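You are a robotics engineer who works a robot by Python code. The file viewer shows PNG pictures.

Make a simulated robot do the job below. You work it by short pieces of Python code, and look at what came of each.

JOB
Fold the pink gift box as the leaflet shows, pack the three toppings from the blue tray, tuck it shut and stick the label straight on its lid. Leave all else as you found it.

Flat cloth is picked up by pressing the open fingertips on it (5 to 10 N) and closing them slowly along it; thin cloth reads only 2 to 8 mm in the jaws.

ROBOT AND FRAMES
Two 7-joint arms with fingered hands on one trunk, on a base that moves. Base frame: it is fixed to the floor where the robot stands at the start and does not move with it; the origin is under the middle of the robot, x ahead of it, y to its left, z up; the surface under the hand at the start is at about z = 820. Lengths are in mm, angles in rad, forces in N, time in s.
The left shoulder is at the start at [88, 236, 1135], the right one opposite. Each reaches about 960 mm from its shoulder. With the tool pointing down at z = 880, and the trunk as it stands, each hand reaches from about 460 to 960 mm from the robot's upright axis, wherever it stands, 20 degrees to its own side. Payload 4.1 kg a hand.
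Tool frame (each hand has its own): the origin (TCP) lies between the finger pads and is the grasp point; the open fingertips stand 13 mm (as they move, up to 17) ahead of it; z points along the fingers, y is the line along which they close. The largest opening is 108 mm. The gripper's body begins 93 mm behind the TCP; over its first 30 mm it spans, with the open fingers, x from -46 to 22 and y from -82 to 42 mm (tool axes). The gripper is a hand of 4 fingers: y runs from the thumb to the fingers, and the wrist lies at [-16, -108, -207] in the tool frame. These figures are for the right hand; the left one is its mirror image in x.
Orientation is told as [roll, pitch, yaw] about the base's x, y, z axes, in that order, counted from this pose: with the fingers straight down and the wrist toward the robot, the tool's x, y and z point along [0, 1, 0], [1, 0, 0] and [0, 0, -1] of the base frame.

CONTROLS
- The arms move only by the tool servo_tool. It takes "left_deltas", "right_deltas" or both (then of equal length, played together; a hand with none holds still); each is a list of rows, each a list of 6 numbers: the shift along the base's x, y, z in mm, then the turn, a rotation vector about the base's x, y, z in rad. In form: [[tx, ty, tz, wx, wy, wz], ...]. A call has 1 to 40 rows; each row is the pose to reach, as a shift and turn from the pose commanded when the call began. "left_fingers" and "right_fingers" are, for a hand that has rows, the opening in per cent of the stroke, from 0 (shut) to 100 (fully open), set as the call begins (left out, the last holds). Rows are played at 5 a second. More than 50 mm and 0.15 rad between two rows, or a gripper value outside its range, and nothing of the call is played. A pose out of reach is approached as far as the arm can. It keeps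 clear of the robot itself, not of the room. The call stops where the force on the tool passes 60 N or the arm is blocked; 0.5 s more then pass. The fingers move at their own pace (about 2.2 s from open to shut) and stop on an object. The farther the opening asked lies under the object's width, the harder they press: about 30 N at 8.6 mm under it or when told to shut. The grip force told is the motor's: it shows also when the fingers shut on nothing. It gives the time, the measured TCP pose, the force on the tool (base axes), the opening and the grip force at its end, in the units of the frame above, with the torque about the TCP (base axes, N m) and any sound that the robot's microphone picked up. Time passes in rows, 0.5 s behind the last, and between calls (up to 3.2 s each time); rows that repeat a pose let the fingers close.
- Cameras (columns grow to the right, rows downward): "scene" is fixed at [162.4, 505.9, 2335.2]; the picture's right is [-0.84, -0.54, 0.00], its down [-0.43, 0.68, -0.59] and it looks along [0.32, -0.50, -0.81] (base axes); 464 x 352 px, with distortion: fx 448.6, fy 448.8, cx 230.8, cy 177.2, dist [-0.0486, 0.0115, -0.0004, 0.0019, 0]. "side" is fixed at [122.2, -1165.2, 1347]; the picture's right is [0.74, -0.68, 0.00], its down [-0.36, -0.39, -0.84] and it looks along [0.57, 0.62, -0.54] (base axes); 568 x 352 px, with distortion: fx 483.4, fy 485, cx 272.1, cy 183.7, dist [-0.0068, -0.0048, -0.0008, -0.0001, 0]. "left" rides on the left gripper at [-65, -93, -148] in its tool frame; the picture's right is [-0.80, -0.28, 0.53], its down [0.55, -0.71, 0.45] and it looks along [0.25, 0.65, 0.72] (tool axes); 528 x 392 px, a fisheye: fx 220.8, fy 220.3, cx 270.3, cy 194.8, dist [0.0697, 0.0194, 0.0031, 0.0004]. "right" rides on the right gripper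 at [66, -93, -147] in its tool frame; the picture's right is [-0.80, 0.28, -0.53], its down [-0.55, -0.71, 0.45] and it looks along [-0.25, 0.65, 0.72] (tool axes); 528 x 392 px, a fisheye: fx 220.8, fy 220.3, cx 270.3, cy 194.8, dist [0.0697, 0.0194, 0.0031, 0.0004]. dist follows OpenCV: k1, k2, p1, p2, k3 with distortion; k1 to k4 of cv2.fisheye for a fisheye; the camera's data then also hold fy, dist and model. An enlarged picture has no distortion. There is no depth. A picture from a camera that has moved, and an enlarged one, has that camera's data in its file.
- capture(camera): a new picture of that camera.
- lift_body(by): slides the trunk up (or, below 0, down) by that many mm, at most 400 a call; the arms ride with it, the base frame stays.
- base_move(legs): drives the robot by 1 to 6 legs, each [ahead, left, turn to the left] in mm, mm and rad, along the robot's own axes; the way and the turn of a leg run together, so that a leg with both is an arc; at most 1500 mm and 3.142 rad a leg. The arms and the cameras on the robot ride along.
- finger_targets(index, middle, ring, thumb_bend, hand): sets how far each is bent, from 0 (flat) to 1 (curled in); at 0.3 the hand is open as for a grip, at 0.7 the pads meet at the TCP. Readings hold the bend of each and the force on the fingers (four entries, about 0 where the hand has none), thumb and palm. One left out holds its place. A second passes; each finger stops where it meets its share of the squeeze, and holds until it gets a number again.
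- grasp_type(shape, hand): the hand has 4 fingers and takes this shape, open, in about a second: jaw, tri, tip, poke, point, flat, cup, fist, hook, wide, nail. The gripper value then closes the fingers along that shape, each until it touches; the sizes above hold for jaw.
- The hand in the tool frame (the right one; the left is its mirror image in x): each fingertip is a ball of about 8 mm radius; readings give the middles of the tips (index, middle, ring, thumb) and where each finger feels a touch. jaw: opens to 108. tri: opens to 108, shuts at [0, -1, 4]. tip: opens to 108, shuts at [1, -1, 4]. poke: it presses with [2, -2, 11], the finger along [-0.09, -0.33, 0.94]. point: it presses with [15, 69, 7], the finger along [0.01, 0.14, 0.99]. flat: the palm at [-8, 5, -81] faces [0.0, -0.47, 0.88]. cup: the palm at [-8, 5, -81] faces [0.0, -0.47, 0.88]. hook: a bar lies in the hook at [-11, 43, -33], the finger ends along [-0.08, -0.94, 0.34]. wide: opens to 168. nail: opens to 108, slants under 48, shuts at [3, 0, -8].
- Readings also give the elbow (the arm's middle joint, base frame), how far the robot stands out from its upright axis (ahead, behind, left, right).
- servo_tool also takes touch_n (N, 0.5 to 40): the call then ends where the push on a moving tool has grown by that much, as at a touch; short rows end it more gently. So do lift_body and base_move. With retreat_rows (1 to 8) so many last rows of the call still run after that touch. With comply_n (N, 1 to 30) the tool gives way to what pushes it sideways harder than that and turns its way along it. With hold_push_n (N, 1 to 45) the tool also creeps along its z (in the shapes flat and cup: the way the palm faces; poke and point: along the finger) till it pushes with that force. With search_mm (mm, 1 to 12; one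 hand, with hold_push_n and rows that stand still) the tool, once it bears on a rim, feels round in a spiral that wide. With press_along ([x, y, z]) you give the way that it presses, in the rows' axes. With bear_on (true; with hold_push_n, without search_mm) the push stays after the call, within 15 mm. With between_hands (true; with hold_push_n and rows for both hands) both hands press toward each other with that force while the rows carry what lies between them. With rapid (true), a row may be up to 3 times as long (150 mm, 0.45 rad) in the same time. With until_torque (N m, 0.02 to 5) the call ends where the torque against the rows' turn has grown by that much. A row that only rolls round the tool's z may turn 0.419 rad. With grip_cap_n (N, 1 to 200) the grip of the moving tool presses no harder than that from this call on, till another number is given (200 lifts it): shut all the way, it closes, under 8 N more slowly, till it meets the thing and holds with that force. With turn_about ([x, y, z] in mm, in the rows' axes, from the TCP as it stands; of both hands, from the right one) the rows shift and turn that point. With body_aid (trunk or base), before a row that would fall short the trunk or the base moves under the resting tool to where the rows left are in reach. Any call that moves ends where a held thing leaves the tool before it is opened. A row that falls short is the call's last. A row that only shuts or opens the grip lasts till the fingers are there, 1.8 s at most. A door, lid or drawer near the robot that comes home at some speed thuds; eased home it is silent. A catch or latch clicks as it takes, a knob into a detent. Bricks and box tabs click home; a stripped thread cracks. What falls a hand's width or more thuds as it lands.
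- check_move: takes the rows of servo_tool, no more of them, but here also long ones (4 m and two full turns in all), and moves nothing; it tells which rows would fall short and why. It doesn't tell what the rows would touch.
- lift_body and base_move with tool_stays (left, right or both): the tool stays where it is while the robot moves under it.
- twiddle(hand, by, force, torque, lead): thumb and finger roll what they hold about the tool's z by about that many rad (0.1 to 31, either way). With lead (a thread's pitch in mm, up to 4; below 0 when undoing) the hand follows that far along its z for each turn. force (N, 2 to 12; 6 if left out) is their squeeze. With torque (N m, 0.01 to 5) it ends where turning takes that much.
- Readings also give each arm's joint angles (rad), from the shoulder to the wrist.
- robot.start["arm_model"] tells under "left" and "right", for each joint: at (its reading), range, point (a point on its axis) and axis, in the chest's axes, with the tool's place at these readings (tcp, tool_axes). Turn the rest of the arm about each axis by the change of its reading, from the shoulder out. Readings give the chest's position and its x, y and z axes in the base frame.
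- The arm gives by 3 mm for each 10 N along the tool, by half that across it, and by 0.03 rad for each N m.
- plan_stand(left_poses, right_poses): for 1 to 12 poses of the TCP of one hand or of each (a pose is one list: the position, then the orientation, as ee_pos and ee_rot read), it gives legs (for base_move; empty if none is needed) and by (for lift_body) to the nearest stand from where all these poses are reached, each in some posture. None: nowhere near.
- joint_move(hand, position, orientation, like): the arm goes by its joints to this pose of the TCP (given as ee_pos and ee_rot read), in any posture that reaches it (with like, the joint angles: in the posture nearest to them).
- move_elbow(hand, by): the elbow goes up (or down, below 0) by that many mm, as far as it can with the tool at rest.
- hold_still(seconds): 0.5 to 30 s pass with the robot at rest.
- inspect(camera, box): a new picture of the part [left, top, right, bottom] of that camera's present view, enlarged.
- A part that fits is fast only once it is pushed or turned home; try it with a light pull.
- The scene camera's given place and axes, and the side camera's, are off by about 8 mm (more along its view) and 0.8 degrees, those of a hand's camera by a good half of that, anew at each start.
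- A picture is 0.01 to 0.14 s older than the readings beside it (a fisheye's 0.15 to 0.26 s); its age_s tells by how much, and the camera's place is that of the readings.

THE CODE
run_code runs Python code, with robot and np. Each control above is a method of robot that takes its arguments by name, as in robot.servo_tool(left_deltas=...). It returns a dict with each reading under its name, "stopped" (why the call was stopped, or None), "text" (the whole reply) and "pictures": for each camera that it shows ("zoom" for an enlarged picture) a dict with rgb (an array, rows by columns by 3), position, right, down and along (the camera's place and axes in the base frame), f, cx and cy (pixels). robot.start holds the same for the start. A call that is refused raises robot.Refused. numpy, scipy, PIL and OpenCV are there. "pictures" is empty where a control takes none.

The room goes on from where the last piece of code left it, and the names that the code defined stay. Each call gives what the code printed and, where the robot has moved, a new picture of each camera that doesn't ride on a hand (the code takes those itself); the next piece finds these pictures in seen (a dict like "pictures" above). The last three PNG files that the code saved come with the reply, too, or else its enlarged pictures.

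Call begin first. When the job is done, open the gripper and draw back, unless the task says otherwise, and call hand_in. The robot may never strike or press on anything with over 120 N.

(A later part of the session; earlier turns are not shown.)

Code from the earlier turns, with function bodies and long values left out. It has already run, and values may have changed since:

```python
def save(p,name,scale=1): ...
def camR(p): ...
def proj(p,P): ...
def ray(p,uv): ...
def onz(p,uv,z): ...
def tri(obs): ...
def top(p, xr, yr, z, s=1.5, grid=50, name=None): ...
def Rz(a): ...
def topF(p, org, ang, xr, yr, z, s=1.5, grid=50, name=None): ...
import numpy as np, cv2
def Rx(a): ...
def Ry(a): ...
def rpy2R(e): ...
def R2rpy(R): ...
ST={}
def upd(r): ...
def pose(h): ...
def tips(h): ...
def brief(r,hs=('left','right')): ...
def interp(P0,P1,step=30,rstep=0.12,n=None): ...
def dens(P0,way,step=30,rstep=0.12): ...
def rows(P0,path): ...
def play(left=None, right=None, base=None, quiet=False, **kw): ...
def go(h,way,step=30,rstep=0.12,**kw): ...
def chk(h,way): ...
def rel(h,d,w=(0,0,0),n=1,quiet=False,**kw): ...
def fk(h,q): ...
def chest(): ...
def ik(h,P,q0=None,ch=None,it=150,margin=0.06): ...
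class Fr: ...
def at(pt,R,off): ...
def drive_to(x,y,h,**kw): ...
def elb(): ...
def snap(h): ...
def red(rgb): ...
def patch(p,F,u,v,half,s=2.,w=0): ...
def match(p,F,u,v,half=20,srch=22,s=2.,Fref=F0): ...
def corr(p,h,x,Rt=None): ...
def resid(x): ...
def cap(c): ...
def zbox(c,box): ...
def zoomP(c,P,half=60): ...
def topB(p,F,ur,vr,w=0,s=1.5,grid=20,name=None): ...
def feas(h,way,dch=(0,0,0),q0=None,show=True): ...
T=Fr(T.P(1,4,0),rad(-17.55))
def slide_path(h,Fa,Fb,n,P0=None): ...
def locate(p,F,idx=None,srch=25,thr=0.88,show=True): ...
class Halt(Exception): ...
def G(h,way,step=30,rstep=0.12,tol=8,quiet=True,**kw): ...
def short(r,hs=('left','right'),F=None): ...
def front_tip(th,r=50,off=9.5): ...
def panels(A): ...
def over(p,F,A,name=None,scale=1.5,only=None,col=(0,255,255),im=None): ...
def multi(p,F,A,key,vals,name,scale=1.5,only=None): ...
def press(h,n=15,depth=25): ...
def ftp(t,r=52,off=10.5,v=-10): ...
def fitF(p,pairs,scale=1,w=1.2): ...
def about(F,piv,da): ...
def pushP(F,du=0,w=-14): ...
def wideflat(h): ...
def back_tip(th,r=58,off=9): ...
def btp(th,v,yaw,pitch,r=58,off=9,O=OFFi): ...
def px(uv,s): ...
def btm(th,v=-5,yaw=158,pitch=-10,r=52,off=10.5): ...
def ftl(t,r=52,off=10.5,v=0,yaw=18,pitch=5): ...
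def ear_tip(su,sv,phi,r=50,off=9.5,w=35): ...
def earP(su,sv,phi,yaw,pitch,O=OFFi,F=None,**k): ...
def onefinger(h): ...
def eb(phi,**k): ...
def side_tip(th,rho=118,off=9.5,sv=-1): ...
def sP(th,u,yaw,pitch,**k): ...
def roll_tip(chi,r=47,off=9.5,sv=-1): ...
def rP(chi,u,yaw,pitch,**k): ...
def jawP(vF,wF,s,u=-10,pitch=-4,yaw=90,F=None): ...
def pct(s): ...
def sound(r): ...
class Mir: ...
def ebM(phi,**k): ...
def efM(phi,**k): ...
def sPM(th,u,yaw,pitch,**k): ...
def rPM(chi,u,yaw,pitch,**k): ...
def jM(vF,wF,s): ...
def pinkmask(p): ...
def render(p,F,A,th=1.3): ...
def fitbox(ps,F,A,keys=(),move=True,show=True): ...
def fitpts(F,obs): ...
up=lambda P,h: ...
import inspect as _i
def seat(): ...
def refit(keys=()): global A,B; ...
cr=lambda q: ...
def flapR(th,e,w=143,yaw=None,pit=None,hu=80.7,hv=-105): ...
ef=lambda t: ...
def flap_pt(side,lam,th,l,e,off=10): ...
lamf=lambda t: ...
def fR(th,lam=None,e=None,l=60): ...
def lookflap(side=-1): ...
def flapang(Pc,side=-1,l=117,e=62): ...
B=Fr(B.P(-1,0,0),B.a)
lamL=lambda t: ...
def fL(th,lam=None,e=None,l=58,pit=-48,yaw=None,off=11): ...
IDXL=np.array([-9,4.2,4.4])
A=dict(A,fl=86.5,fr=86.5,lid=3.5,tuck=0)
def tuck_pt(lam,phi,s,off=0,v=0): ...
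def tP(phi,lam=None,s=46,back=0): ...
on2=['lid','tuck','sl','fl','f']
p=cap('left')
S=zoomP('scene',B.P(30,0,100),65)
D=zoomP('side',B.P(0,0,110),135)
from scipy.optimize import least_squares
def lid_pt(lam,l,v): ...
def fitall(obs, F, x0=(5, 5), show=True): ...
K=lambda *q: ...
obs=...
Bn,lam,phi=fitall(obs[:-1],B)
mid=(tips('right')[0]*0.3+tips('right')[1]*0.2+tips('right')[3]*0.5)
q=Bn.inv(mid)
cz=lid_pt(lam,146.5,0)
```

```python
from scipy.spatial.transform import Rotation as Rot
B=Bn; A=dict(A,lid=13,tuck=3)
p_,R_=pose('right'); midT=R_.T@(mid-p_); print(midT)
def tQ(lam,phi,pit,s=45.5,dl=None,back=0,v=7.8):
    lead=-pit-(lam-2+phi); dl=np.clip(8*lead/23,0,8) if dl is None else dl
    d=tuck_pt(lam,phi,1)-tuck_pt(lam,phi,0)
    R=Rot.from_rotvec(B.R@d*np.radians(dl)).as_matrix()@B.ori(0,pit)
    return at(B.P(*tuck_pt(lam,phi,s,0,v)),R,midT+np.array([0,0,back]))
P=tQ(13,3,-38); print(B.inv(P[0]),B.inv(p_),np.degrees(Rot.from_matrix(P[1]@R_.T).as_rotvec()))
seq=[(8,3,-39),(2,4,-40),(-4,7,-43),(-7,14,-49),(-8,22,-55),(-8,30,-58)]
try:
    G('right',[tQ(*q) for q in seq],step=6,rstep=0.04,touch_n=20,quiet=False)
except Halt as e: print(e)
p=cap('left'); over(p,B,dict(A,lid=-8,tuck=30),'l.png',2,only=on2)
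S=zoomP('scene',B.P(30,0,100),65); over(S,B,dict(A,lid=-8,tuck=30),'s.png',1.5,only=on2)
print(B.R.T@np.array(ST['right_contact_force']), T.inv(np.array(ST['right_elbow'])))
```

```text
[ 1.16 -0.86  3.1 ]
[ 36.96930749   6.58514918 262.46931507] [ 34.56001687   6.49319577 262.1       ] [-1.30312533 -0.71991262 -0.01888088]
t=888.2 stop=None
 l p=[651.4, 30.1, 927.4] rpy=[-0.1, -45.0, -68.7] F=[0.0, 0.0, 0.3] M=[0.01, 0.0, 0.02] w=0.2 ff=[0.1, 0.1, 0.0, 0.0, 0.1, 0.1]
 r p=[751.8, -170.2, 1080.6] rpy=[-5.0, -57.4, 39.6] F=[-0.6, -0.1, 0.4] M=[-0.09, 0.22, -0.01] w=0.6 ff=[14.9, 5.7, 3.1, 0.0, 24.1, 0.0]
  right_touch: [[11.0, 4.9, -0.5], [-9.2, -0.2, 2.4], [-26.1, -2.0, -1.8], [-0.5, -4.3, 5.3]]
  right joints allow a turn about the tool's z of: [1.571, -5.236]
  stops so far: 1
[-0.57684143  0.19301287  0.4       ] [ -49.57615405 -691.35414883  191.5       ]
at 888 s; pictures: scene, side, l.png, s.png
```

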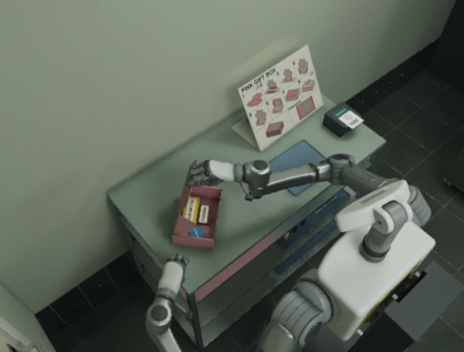

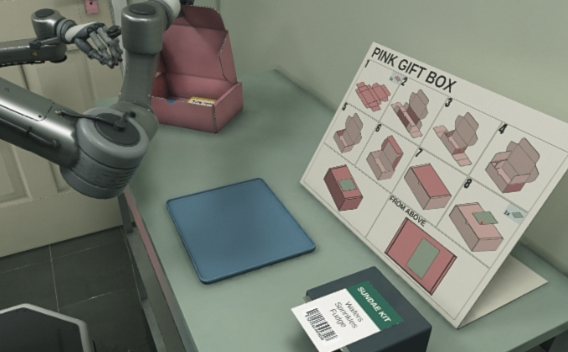

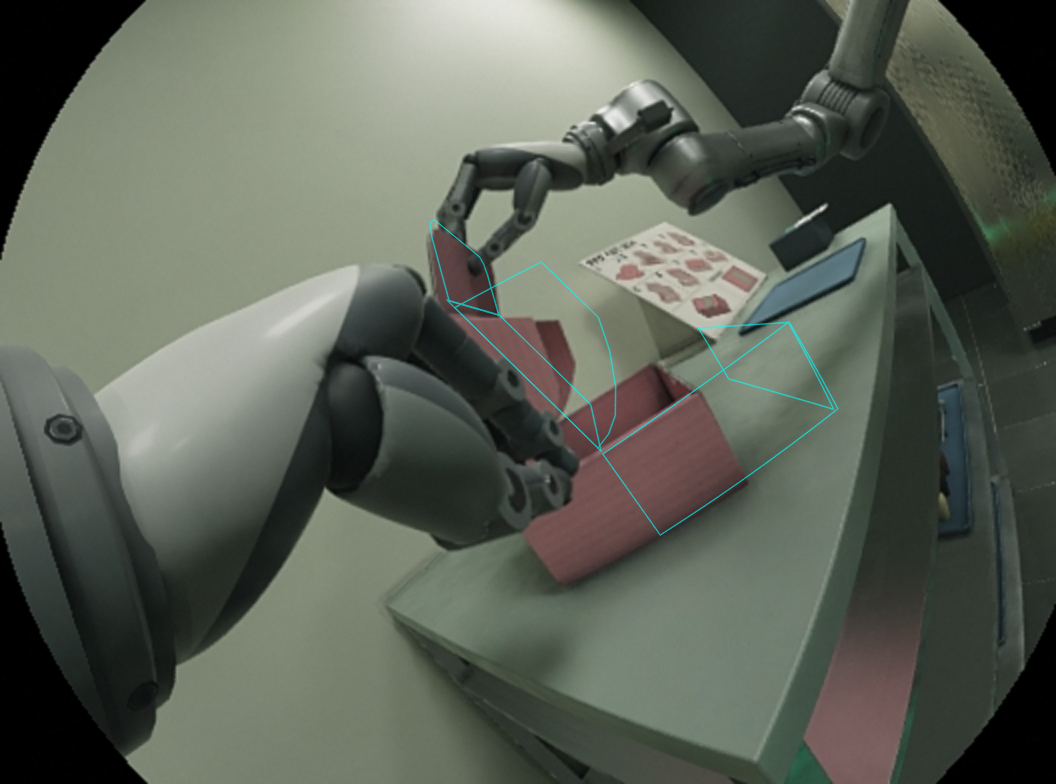

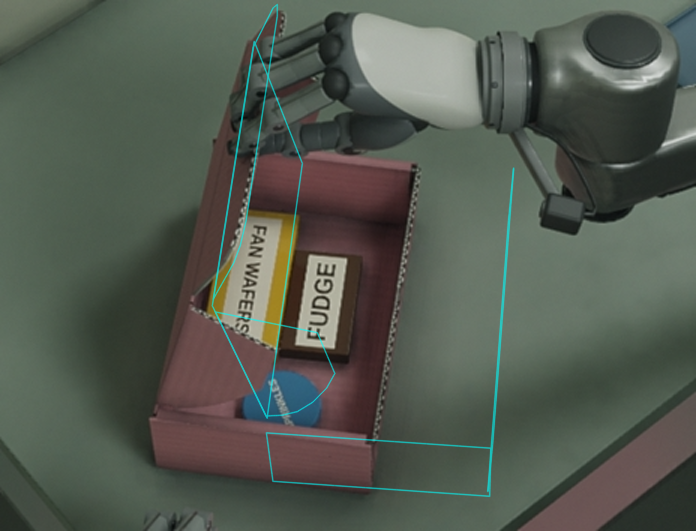

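```python
D=zoomP('side',B.P(60,0,130),135); save(D,'d.png',1.5)
obs=[(S,px((156,465),1.5),K(74.5,118,0)),(S,px((371,490),1.5),K(-73,118,0)),(S,px((152,418),1.5),K(74.5,118,72)),(S,px((417,167),1.5),K(-77,-113,71)),(S,px((377,440),1.5),K(-77,113,71)),
     (p,px((563,588),2),K(74.5,118,0)),(p,px((749,481),2),K(-74,118,0)),(S,px((192,301),1.5),lambda a,b:lid_pt(a,143,105))]
Bn,lam,phi=fitall(obs,B)
multi(p,Bn,dict(A,lid=lam),'tuck',[0,10,20],'l.png',3,only=['tuck'])
mid=pose('right')[0]+pose('right')[1]@midT; q=Bn.inv(mid); cz=lid_pt(lam,146.5,0); print(q,cz,np.hypot(q[0]-cz[0],q[2]-cz[2]),np.degrees(np.arctan2(cz[0]-q[0],q[2]-cz[2]))-(lam-2))
over(D,Bn,dict(A,lid=lam,tuck=10),'d.png',1.5,only=on2+['fr'])
print(ST['right_fingertips'])
```

```text
T [ 213.2 -212.7    0. ] 42.5 lid 18.4 tuck 5.0 res [4.1 1.9 0.8 2.7 3.1 2.1 2.4 1.8]
[ 11.76603692   9.41596326 258.15501689] [ 35.7064439    0.         212.05992396] 51.94131956799197 11.074328229569655
[[10.1, 7.1, 3.8], [-8.9, 3.6, 3.9], [-26.9, 3.2, 0.7], [1.4, -8.2, 2.0]]
at 888 s; pictures: l.png, d.png
```

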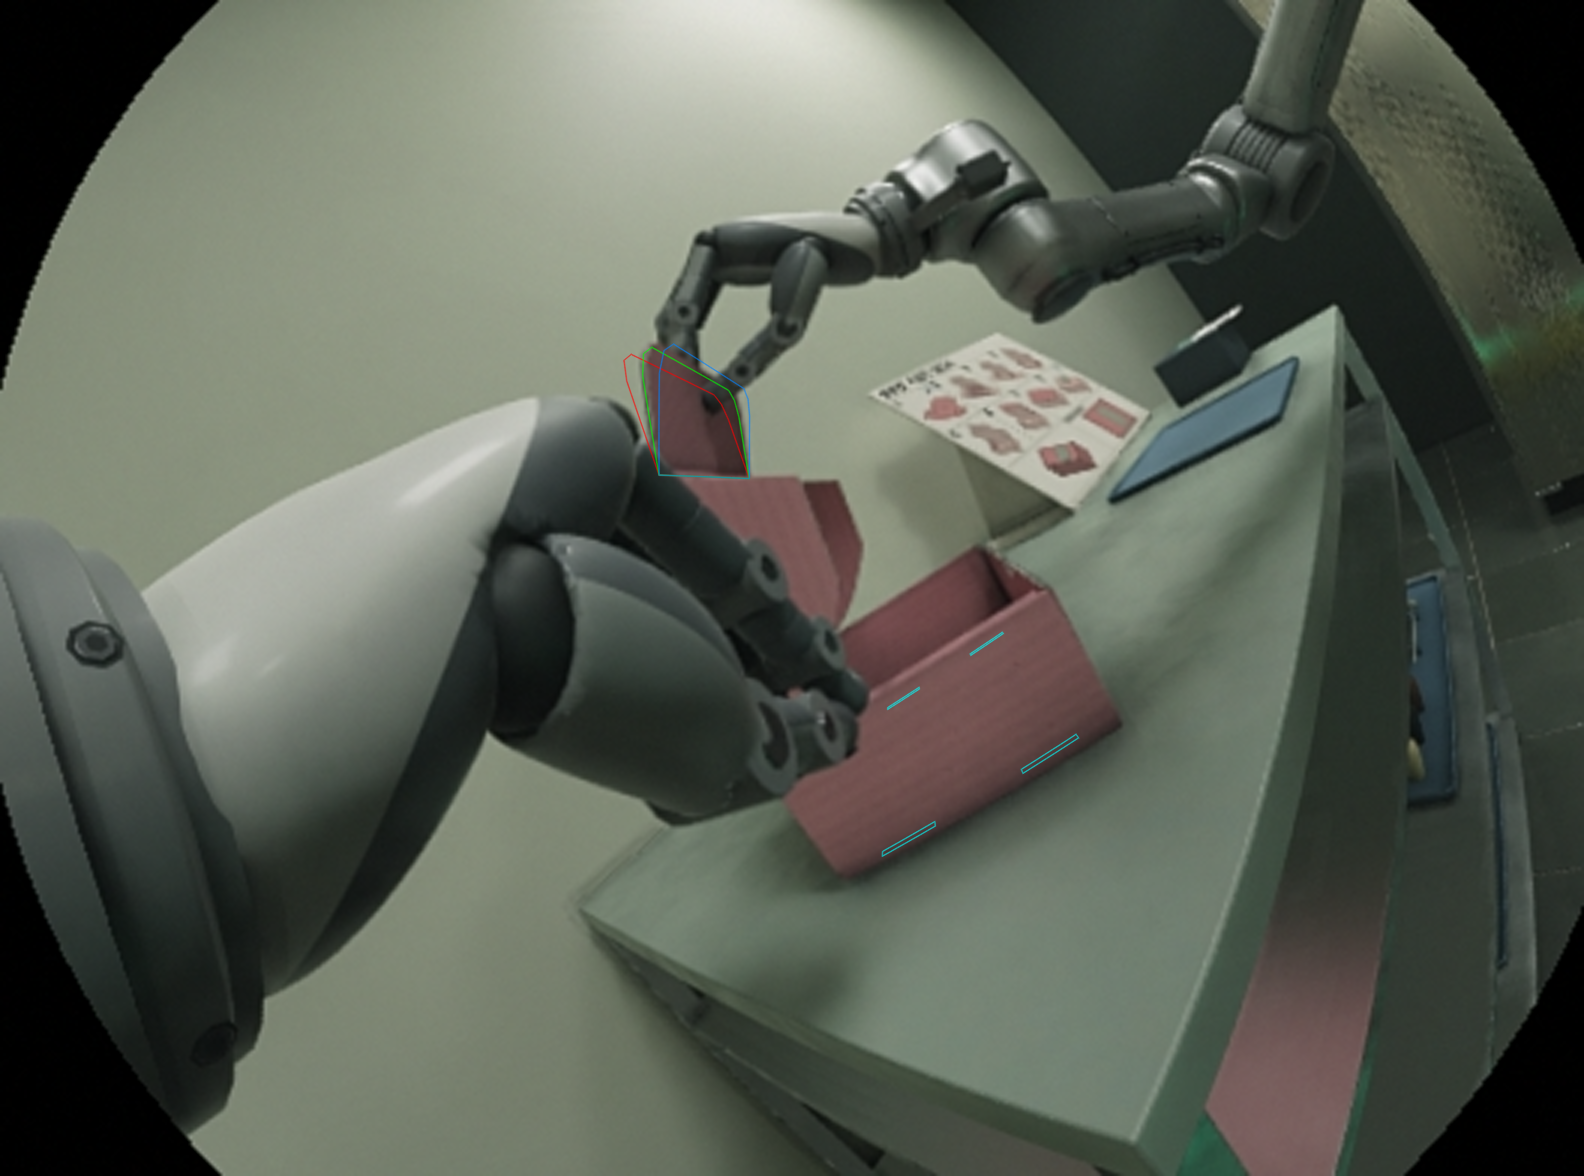

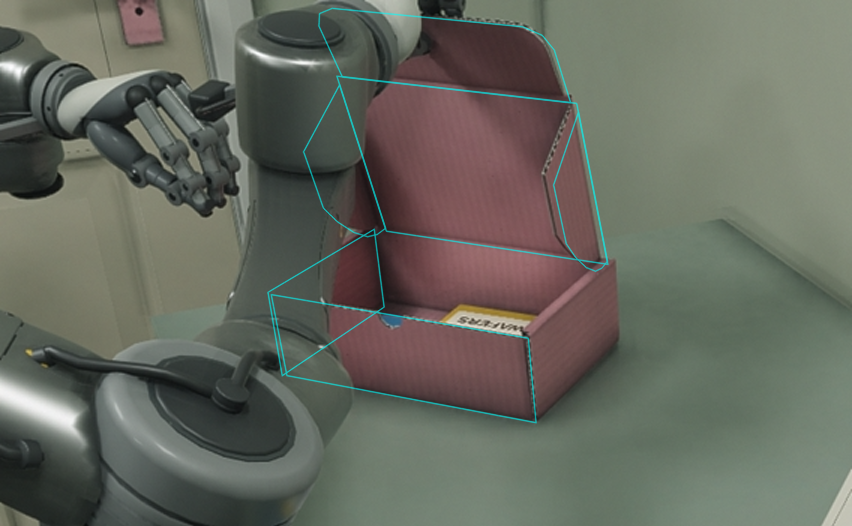

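```python
B=Bn; A=dict(A,lid=18.4,tuck=12)
print(B.inv(pose('left')[0]))
def fence(u,v=12,w=50,yaw=-132,pit=-42): return at(B.P(u,v,w),B.ori(yaw,pit),IDXL)
way=[(B.P(130,215,105),B.ori(-110,-44)),(B.P(150,120,80),B.ori(-125,-42)),fence(110),fence(86)]
feas('left',way); chk('left',way)
```

```text
[  3.12386202 231.94982698 107.4       ]
  l [164.0, 34.0, 105.0] err 0 elbow [-233.0, 179.0, 168.0] wrist [94.0, 245.0, 179.0] q [0.31, 0.87, -0.15, 1.13, -0.82, 1.32, 1.5]
  l [243.0, -23.0, 80.0] err 0 elbow [-84.0, 96.0, 214.0] wrist [230.0, 196.0, 162.0] q [0.77, 0.7, -0.43, 0.48, -0.87, 1.65, 1.26]
  l [295.0, -124.0, 50.0] err 21 elbow [-21.0, 6.0, 239.0] wrist [296.0, 89.0, 138.0] q [1.11, 0.5, -2.51, 0.21, 1.0, 1.71, 0.94]
  l [277.0, -140.0, 50.0] err 0 elbow [-29.0, -6.0, 217.0] wrist [292.0, 79.0, 132.0] q [1.06, 0.45, -2.48, 0.1, 1.0, 1.72, 0.99]
left check: left hand would fall short: row 3 (row 3: joint 3 at its end (1 is at the shoulder); short by 29.0 mm and 0.035 rad; another posture of the arm reaches the last pose; with body_aid the robot looks for a place from which the rows are in reach)
left fingertips at the last pose, as now bent (base frame): [[819.0, -135.0, 871.0], [838.0, -136.0, 869.0], [855.0, -142.0, 874.0], [827.0, -128.0, 867.0]]
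at 888 s; pictures: scene, side
```

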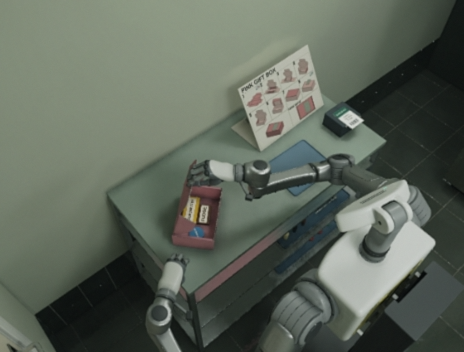

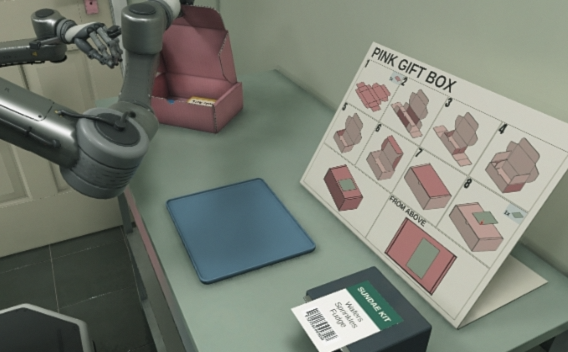

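```python
for yaw,pit in ((-112,-42),(-108,-35),(-112,-30)):
    way=[(B.P(125,215,100),B.ori(-103,-44)),fence(112,130,65,yaw,pit),fence(100,15,50,yaw,pit),fence(86,15,50,yaw,pit)]
    print(yaw,pit); feas('left',way); chk('left',way)
```

```text
-112 -42
  l [160.0, 30.0, 100.0] err 0 elbow [-263.0, 180.0, 154.0] wrist [65.0, 231.0, 174.0] q [0.21, 0.85, -0.1, 1.26, -0.85, 1.16, 1.56]
  l [214.0, -32.0, 65.0] err 0 elbow [-177.0, 137.0, 157.0] wrist [153.0, 178.0, 147.0] q [0.46, 0.75, -0.27, 0.99, -0.9, 1.28, 1.46]
  l [283.0, -125.0, 50.0] err 0 elbow [-110.0, 70.0, 159.0] wrist [222.0, 85.0, 132.0] q [0.64, 0.58, -0.37, 0.79, -0.95, 1.19, 1.42]
  l [273.0, -135.0, 50.0] err 0 elbow [-121.0, 74.0, 151.0] wrist [211.0, 76.0, 132.0] q [0.6, 0.58, -0.36, 0.87, -0.96, 1.16, 1.45]
left check: every row is in reach
left fingertips at the last pose, as now bent (base frame): [[818.0, -132.0, 871.0], [836.0, -127.0, 869.0], [854.0, -126.0, 874.0], [824.0, -123.0, 867.0]]
-108 -35
  l [160.0, 30.0, 100.0] err 0 elbow [-263.0, 180.0, 154.0] wrist [65.0, 231.0, 174.0] q [0.21, 0.85, -0.1, 1.26, -0.85, 1.16, 1.56]
  l [214.0, -32.0, 66.0] err 0 elbow [-190.0, 154.0, 166.0] wrist [143.0, 163.0, 174.0] q [0.43, 0.81, -0.3, 1.12, -0.99, 1.14, 1.6]
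  l [283.0, -125.0, 51.0] err 0 elbow [-121.0, 89.0, 163.0] wrist [211.0, 70.0, 159.0] q [0.62, 0.64, -0.41, 0.94, -1.06, 1.06, 1.59]
  l [272.0, -134.0, 51.0] err 1 elbow [-130.0, 93.0, 157.0] wrist [201.0, 61.0, 159.0] q [0.59, 0.64, -0.41, 1.01, -1.07, 1.03, 1.62]
left check: every row is in reach
left fingertips at the last pose, as now bent (base frame): [[818.0, -132.0, 870.0], [835.0, -125.0, 870.0], [853.0, -124.0, 874.0], [823.0, -122.0, 868.0]]
-112 -30
  l [160.0, 30.0, 100.0] err 0 elbow [-263.0, 180.0, 154.0] wrist [65.0, 231.0, 174.0] q [0.21, 0.85, -0.1, 1.26, -0.85, 1.16, 1.56]
  l [214.0, -33.0, 67.0] err 0 elbow [-172.0, 157.0, 184.0] wrist [161.0, 158.0, 192.0] q [0.5, 0.84, -0.36, 1.09, -1.03, 1.2, 1.62]
  l [283.0, -126.0, 52.0] err 0 elbow [-102.0, 89.0, 183.0] wrist [229.0, 65.0, 177.0] q [0.69, 0.65, -0.46, 0.89, -1.1, 1.12, 1.61]
  l [273.0, -135.0, 52.0] err 1 elbow [-112.0, 94.0, 177.0] wrist [219.0, 55.0, 177.0] q [0.65, 0.66, -0.46, 0.96, -1.11, 1.09, 1.65]
left check: every row is in reach
left fingertips at the last pose, as now bent (base frame): [[818.0, -132.0, 870.0], [836.0, -127.0, 870.0], [854.0, -127.0, 874.0], [824.0, -122.0, 868.0]]
at 888 s; pictures: scene, side
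```

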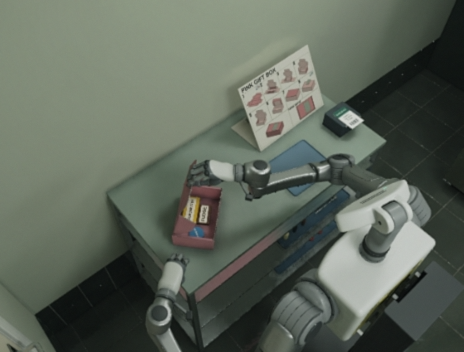

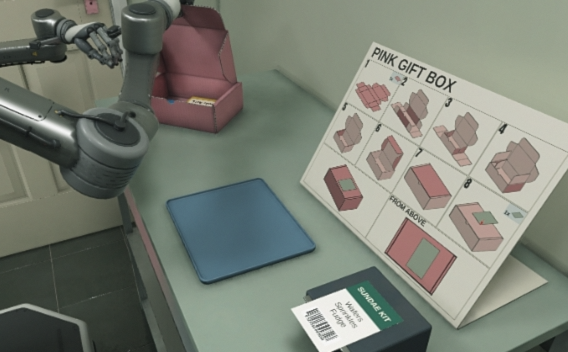

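```python
def fence(u,v=15,w=48,yaw=-114,pit=-42,roll=-9,F=None):
    F=B if F is None else F; return at(F.P(u,v,w),F.ori(yaw,pit,roll),IDXL)
G('left',[(B.P(125,215,100),B.ori(-103,-44)),fence(112,130,62),fence(102,15)],step=20,rstep=0.06)
try: G('left',[fence(86.5)],step=3,touch_n=1.5,quiet=False)
except Halt: pass
S=zoomP('scene',B.P(60,0,90),65); over(S,B,A,'s.png',1.5,only=on2)
p=cap('left'); over(p,B,A,'l.png',2,only=on2)
D=zoomP('side',B.P(40,0,130),135); over(D,B,A,'d.png',1.5,only=on2+['fr','sr'])
```

```text
t=895.0 stop=None
 l p=[828.4, -128.3, 866.4] rpy=[-8.9, -41.9, -89.2] F=[0.5, 0.3, 0.3] M=[-0.01, -0.02, 0.03] w=0.2 ff=[0.2, 0.1, 0.1, 0.1, 0.0, 0.0]
 r p=[751.6, -170.6, 1080.4] rpy=[-5.1, -57.5, 39.8] F=[-0.7, 0.4, 0.4] M=[-0.07, 0.19, 0.0] w=1.0 ff=[11.4, 5.7, 2.2, 0.0, 19.2, 0.0]
  right_touch: [[10.6, 4.2, -0.7], [-8.7, 0.7, 1.4], [-25.9, -1.8, -3.3], [0.1, -3.8, 4.2]]
  left joints allow a turn about the tool's z of: [0.175, -1.047]
  stops so far: 1
at 895 s; pictures: scene, side, s.png, l.png, d.png
```

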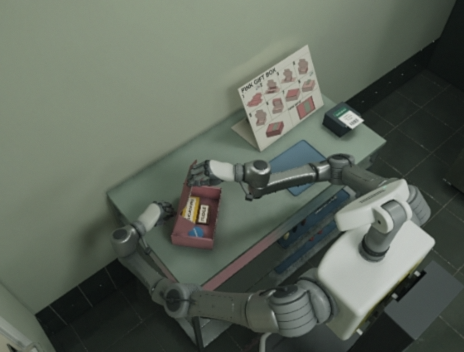

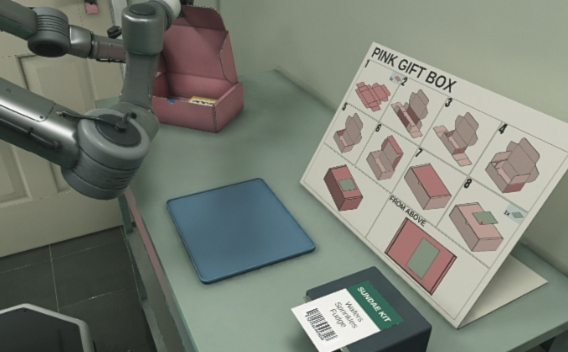

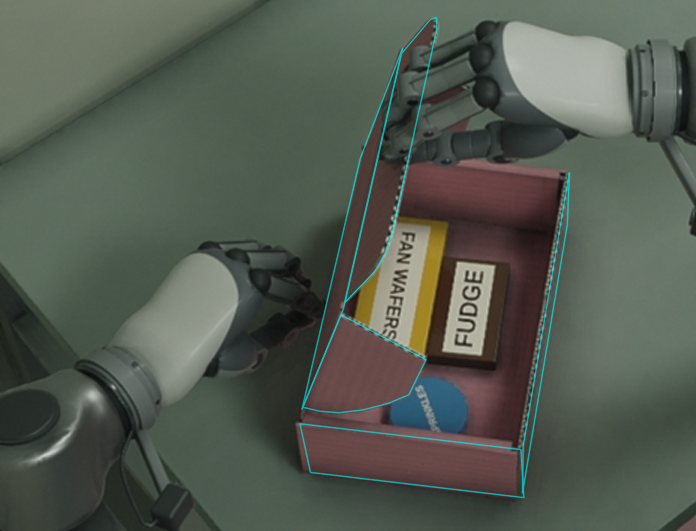

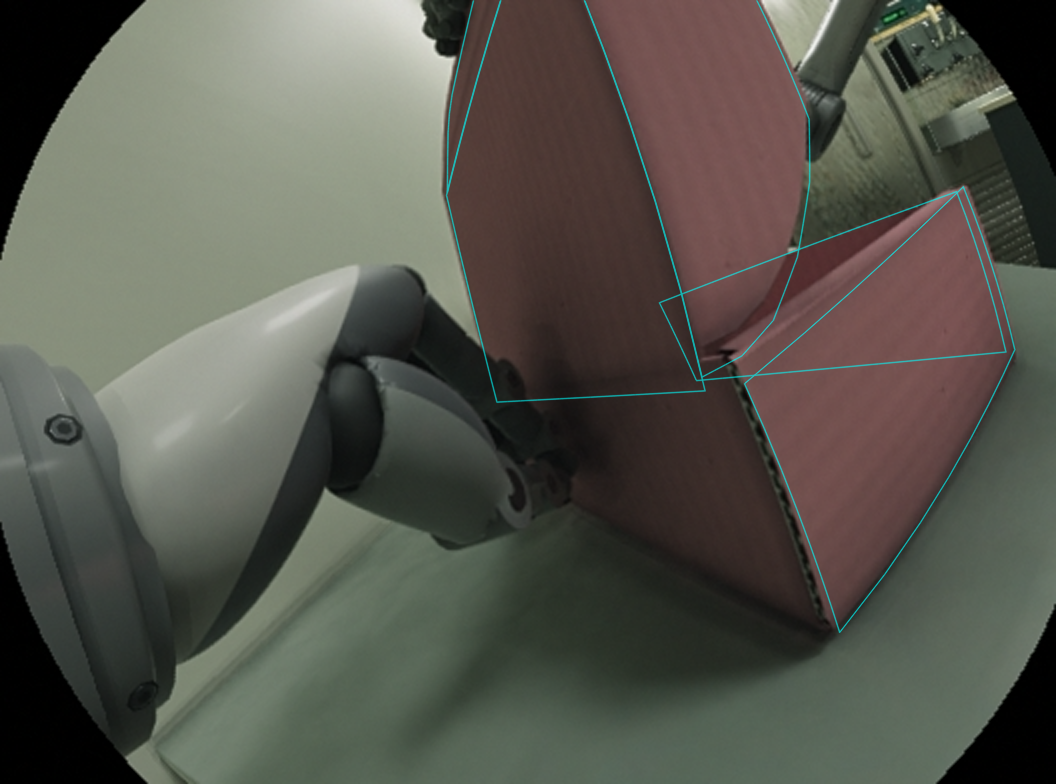

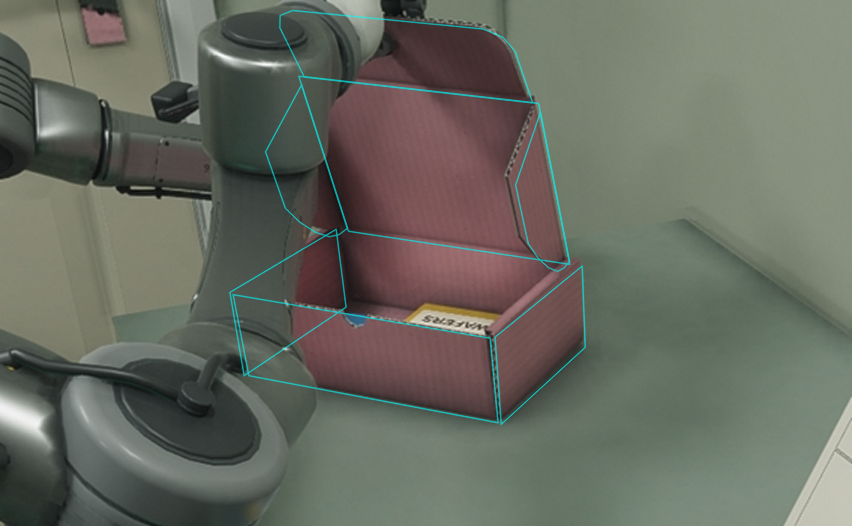

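```python
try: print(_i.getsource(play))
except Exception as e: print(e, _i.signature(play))
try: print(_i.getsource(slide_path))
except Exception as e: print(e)
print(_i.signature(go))
print(B.inv(tips('left')[0]))
```

```text
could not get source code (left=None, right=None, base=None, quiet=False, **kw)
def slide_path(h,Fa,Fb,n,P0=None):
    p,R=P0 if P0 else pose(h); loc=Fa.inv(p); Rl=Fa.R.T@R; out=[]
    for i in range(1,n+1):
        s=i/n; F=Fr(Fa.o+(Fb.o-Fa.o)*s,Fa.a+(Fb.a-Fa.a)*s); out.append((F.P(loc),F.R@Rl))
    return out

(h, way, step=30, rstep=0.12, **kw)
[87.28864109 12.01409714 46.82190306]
at 895 s; pictures: none, as the robot has not moved
```

```python
def rows_of(h,poses):
    p0,R0=pose(h); return [list(map(float,np.r_[p-p0,Rot.from_matrix(R@R0.T).as_rotvec()])) for p,R in poses]
def both(L=None,R=None,**kw):
    if L is not None: kw['left_deltas']=rows_of('left',L)
    if R is not None: kw['right_deltas']=rows_of('right',R)
    r=robot.servo_tool(**kw); upd(r); brief(r); return r
def tQF(F,lam,phi,pit,s=46.5,dl=8,back=0,v=9):
    d=tuck_pt(lam,phi,1)-tuck_pt(lam,phi,0)
    R=Rot.from_rotvec(F.R@d*np.radians(dl)).as_matrix()@F.ori(0,pit)
    return at(F.P(*tuck_pt(lam,phi,s,0,v)),R,midT+np.array([0,0,back]))
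n=16; L=[];Rr=[]
for i in range(1,n+1):
    f=i/n; F=Fr(B.P(-48*f,0,0),B.a)
    lam=np.interp(f,[0,.5,1],[17.5,7,-2]); phi=np.interp(f,[0,.5,1],[13,26,42])
    L.append(fence(85.5,12,47,F=F)); Rr.append(tQF(F,lam,phi,np.interp(f,[0,1],[-57.5,-60]),dl=np.interp(f,[0,1],[10,7])))
print(B.inv(pose('right')[0]),[B.inv(q[0]).round(1) for q in Rr[::5]])
r=both(L,Rr,touch_n=15)
Bq=Fr(B.P(-48,0,0),B.a); A2=dict(A,lid=-2,tuck=42)
S=zoomP('scene',Bq.P(40,0,110),65); over(S,Bq,A2,'s.png',1.5,only=on2)
D=zoomP('side',Bq.P(40,0,130),135); over(D,Bq,A2,'d.png',1.5,only=on2+['fr','sr'])
p=cap('left'); over(p,Bq,A2,'l.png',1.5,only=on2)
print(B.R.T@np.array(ST['right_contact_force']),B.R.T@np.array(ST['left_contact_force']), T.inv(np.array(ST['right_elbow'])))
```

```text
[  9.4920781   7.7178582 260.4      ] [array([ 13.7,   7.7, 256.8]), array([ 14. ,   7.7, 259.3]), array([ 12. ,   7.8, 259.1]), array([  8.4,   7.8, 256.7])]
t=898.7 stop=None
 l p=[785.4, -148.0, 868.6] rpy=[-9.6, -42.3, -88.6] F=[4.8, 3.0, 0.3] M=[-0.01, 0.01, 0.01] w=0.2 ff=[0.0, 0.0, 0.0, 0.0, 0.1, 0.1]
 r p=[750.7, -168.2, 1079.9] rpy=[-8.0, -59.5, 37.6] F=[-1.6, -2.1, 8.6] M=[-0.03, 0.14, -0.06] w=1.0 ff=[13.5, 6.0, 1.9, 0.0, 18.3, 0.0]
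  right_touch: [[9.1, 5.3, -0.5], [-9.1, 0.3, 0.3], [-26.4, -1.5, -2.9], [0.0, -3.6, 5.0]]
  left joints allow a turn about the tool's z of: [0.873, -1.047]
  right joints allow a turn about the tool's z of: [1.222, -4.887]
  stops so far: 1
[-2.33553186 -1.23097154  8.6       ] [5.61696774 0.6997667  0.3       ] [ -62.51743879 -673.31687772  164.9       ]
at 899 s; pictures: scene, side, s.png, d.png, l.png
```

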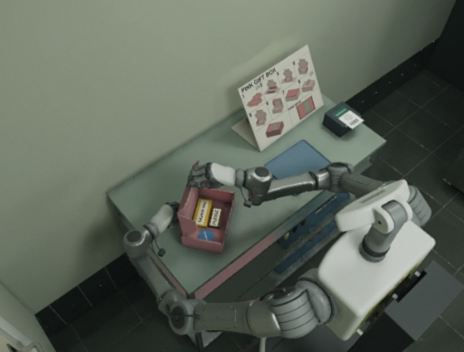

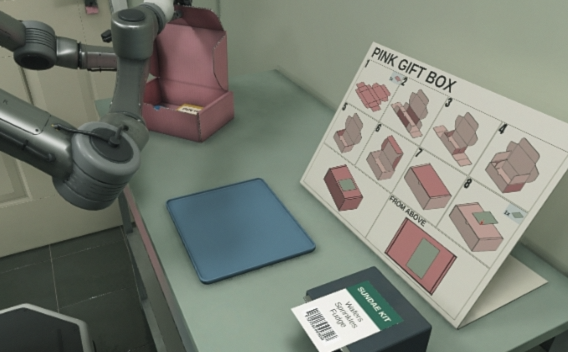

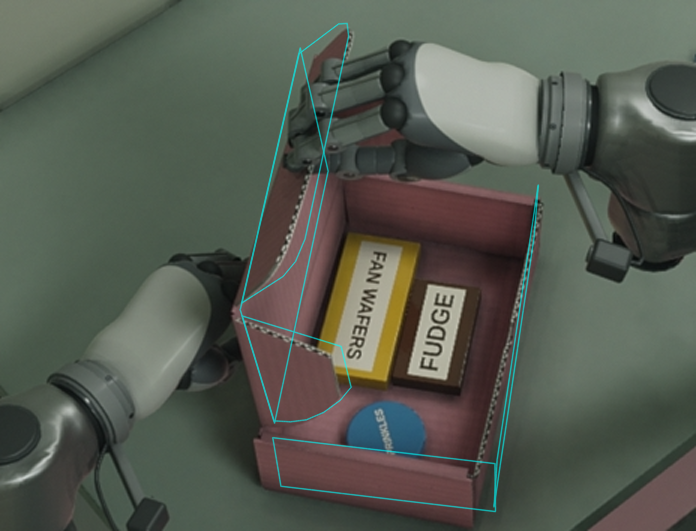

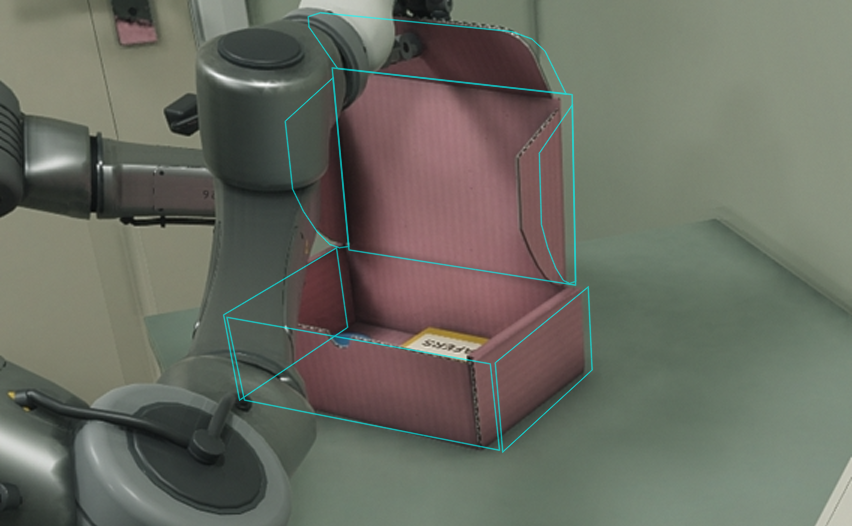

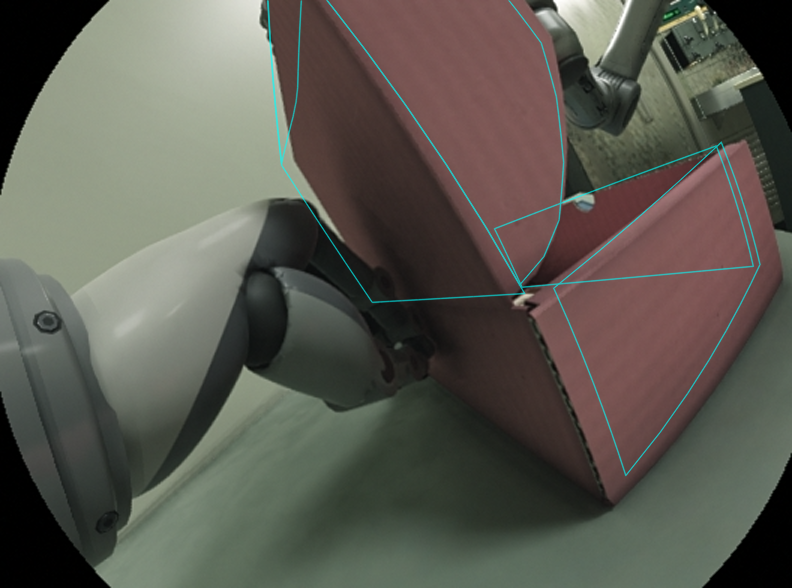

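```python
obs=[(S,px((263,486),1.5),K(74.5,118,0)),(S,px((474,526),1.5),K(-73,118,0)),(S,px((541,202),1.5),K(-77,-113,71)),(S,px((476,474),1.5),K(-77,113,71)),
     (D,px((485,446),1.5),K(-74.5,-117,0)),(D,px((585,369),1.5),K(74.5,-118,0)),(D,px((560,95),1.5),lambda a,b:lid_pt(a,146.5,-105)),(S,px((236,309),1.5),lambda a,b:lid_pt(a,146.5,105))]
B,lam,_=fitall(obs,Bq)
def pinch_state(lam):
    mid=pose('right')[0]+pose('right')[1]@midT; q=B.inv(mid); cz=lid_pt(lam,146.5,0); return q.round(1),np.hypot(q[0]-cz[0],q[2]-cz[2]).round(1),(np.degrees(np.arctan2(cz[0]-q[0],q[2]-cz[2]))-(lam-2)).round(1)
q,s_,ph=pinch_state(lam); print(q,s_,ph, B.inv(tips('left')[0]))
Rn=B.R.T@pose('right')[1]; print('hand x in box',Rn[:,0].round(2))
Rr=[tQF(B,np.interp(f,[0,1],[lam,-4]),np.interp(f,[0,1],[ph,80]),np.interp(f,[0,1],[-60,-67]),s=s_,dl=np.interp(f,[0,.8,1],[10,2,2]),v=q[1]) for f in np.linspace(0,1,15)[1:]]
feas('right',Rr[::6]+[tQF(B,-5,108,-76,s=s_,dl=0,v=q[1])])
r=both(None,Rr,touch_n=12)
A2=dict(A,lid=-4,tuck=80)
S=zoomP('scene',B.P(40,0,110),65); over(S,B,A2,'s.png',1.5,only=on2)
D=zoomP('side',B.P(40,0,130),135); over(D,B,A2,'d.png',1.5,only=on2+['fr','sr'])
print(B.R.T@np.array(ST['right_contact_force']),B.R.T@np.array(ST['left_contact_force']), T.inv(np.array(ST['right_elbow'])))
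```

```text
T [ 175.6 -236.5    0. ] 38.6 lid 1.5 tuck 5.0 res [2.8 2.6 1.5 0.4 3.2 3.2 1.8 1.7]
[ 55.2   7.4 257.5] 45.8 30.8 [82.29050161 11.71347598 49.29605319]
hand x in box [-0.17  0.98 -0.07]
  r [212.0, -199.0, 259.0] err 0 elbow [-66.0, -669.0, 162.0] wrist [62.0, -379.0, 269.0] q [0.79, 0.4, -0.99, 1.76, -0.55, -0.44, 1.29]
  r [208.0, -202.0, 248.0] err 0 elbow [-98.0, -646.0, 122.0] wrist [45.0, -370.0, 245.0] q [0.68, 0.31, -0.91, 1.75, -0.7, -0.44, 1.29]
  r [207.0, -203.0, 234.0] err 0 elbow [-136.0, -616.0, 86.0] wrist [37.0, -364.0, 218.0] q [0.56, 0.2, -0.81, 1.69, -0.88, -0.35, 1.32]
  r [209.0, -202.0, 210.0] err 0 elbow [-262.0, -444.0, 52.0] wrist [41.0, -356.0, 155.0] q [0.24, -0.33, -0.28, 1.5, -1.26, 0.33, 1.12]
t=902.0 stop=None
 l p=[784.2, -149.1, 868.4] rpy=[-9.6, -42.3, -88.6] F=[4.0, 1.3, 1.3] M=[-0.02, 0.0, 0.03] w=0.2 ff=[0.1, 0.1, 0.1, 0.0, 0.1, 0.0]
 r p=[742.4, -170.5, 1051.9] rpy=[-5.4, -67.2, 26.5] F=[-2.0, 0.0, 6.1] M=[0.0, -0.07, 0.08] w=0.0 ff=[9.1, 7.2, 1.9, 0.1, 12.9, 0.0]
  right_touch: [[8.1, 0.1, 3.8], [-9.8, -1.4, 3.4], [-26.3, -1.6, -0.4], [0.8, -3.6, 2.6]]
  right joints allow a turn about the tool's z of: [0.524, -4.712]
  stops so far: 1
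[-1.86706431  0.71698736  6.1       ] [ 4.2001704  -0.22038293  1.3       ] [-141.80385107 -617.94752854   81.8       ]
at 902 s; pictures: scene, side, s.png, d.png
```

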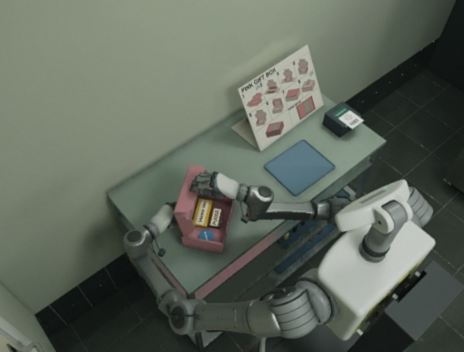

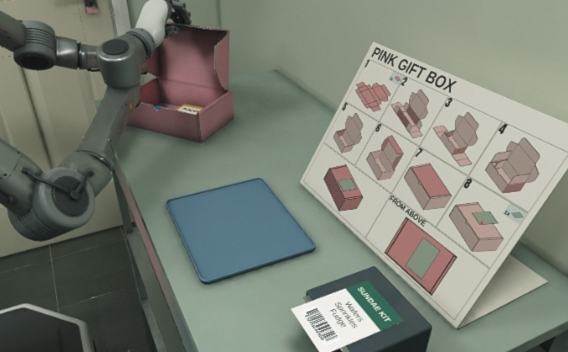

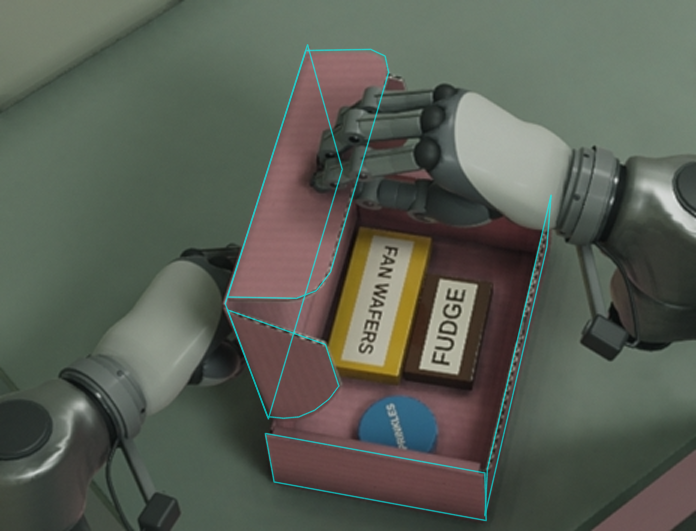

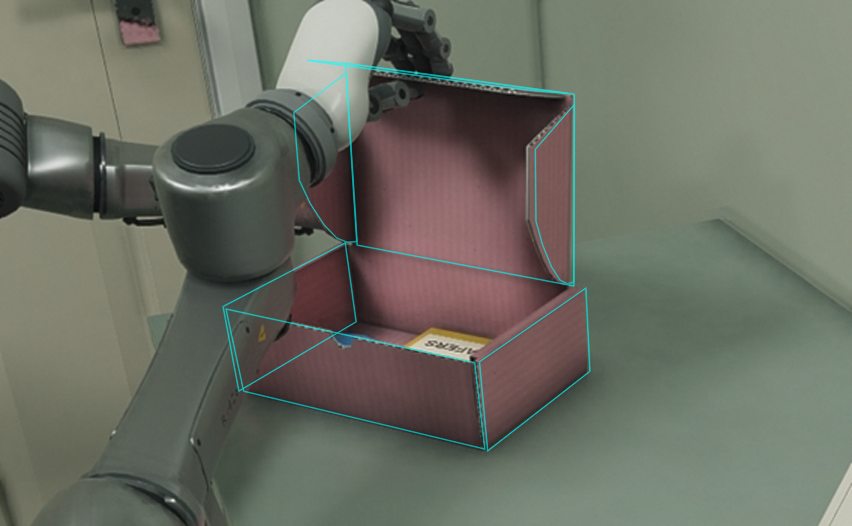

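```python
Rr=[tQF(B,-5,np.interp(f,[0,1],[80,106]),np.interp(f,[0,1],[-67,-73]),s=s_,dl=1,v=q[1]) for f in np.linspace(0,1,10)[1:]]
r=both(None,Rr,touch_n=8)
A2=dict(A,lid=-5,tuck=106)
D=zoomP('side',B.P(40,0,130),135); over(D,B,A2,'d0.png',1.5,only=on2+['fr','sr'])
print(B.R.T@np.array(ST['right_contact_force']), T.inv(np.array(ST['right_elbow'])))
Rr=[tQF(B,np.interp(f,[0,1],[-5,2]),np.interp(f,[0,1],[106,69]),np.interp(f,[0,1],[-73,-62]),s=s_,dl=1,v=q[1]) for f in np.linspace(0,1,9)[1:]]
r=both(None,Rr,touch_n=10)
r=rel('right',(0,0,0),n=5,right_fingers=30,quiet=True)
p_,R_=pose('right'); G('right',[(p_+B.R@np.array([-50,0,20]),R_),(B.P(-90,-10,290),B.ori(0,-35))],step=15,rstep=0.05)
A=dict(A,lid=2,tuck=69)
S=zoomP('scene',B.P(40,0,110),65); over(S,B,A,'s.png',1.5,only=on2)
D=zoomP('side',B.P(40,0,130),135); over(D,B,A,'d.png',1.5,only=on2+['fr','sr'])
```

```text
t=904.7 stop=None
 l p=[784.4, -149.1, 867.8] rpy=[-9.6, -42.3, -88.8] F=[2.2, 0.6, 0.5] M=[0.01, -0.01, 0.02] w=0.2 ff=[0.0, 0.1, 0.0, 0.1, 0.0, 0.1]
 r p=[743.6, -171.0, 1033.8] rpy=[-3.7, -73.5, 24.5] F=[-2.2, 1.6, 8.1] M=[-0.04, -0.29, 0.08] w=1.4 ff=[8.7, 12.7, 1.8, 0.0, 14.7, 0.0]
  right_touch: [[7.6, 0.4, 4.6], [-8.8, 1.7, 10.1], [-27.7, -1.7, 1.8], [0.6, -6.6, -0.9]]
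  right joints allow a turn about the tool's z of: [0.698, -2.793]
  stops so far: 1
[-1.48018084  2.28233754  8.1       ] [-126.49761739 -638.48820065   97.6       ]
t=906.8 stop=None
 l p=[784.5, -149.3, 867.5] rpy=[-9.6, -42.3, -88.8] F=[-0.1, -0.6, 0.1] M=[0.0, -0.05, -0.05] w=0.2 ff=[0.1, 0.0, 0.1, 0.0, 0.1, 0.0]
 r p=[731.2, -175.5, 1052.8] rpy=[-2.2, -61.7, 23.1] F=[-1.8, 0.3, 2.6] M=[-0.05, -0.06, 0.04] w=1.3 ff=[7.5, 7.1, 2.5, 0.1, 14.7, 0.0]
  right_touch: [[8.2, -0.1, 4.1], [-10.5, -0.7, 5.2], [-27.3, -1.8, 1.6], [0.9, -5.5, 0.4]]
  right joints allow a turn about the tool's z of: [1.047, -4.363]
  stops so far: 1
at 913 s; pictures: scene, side, d0.png, s.png, d.png
```

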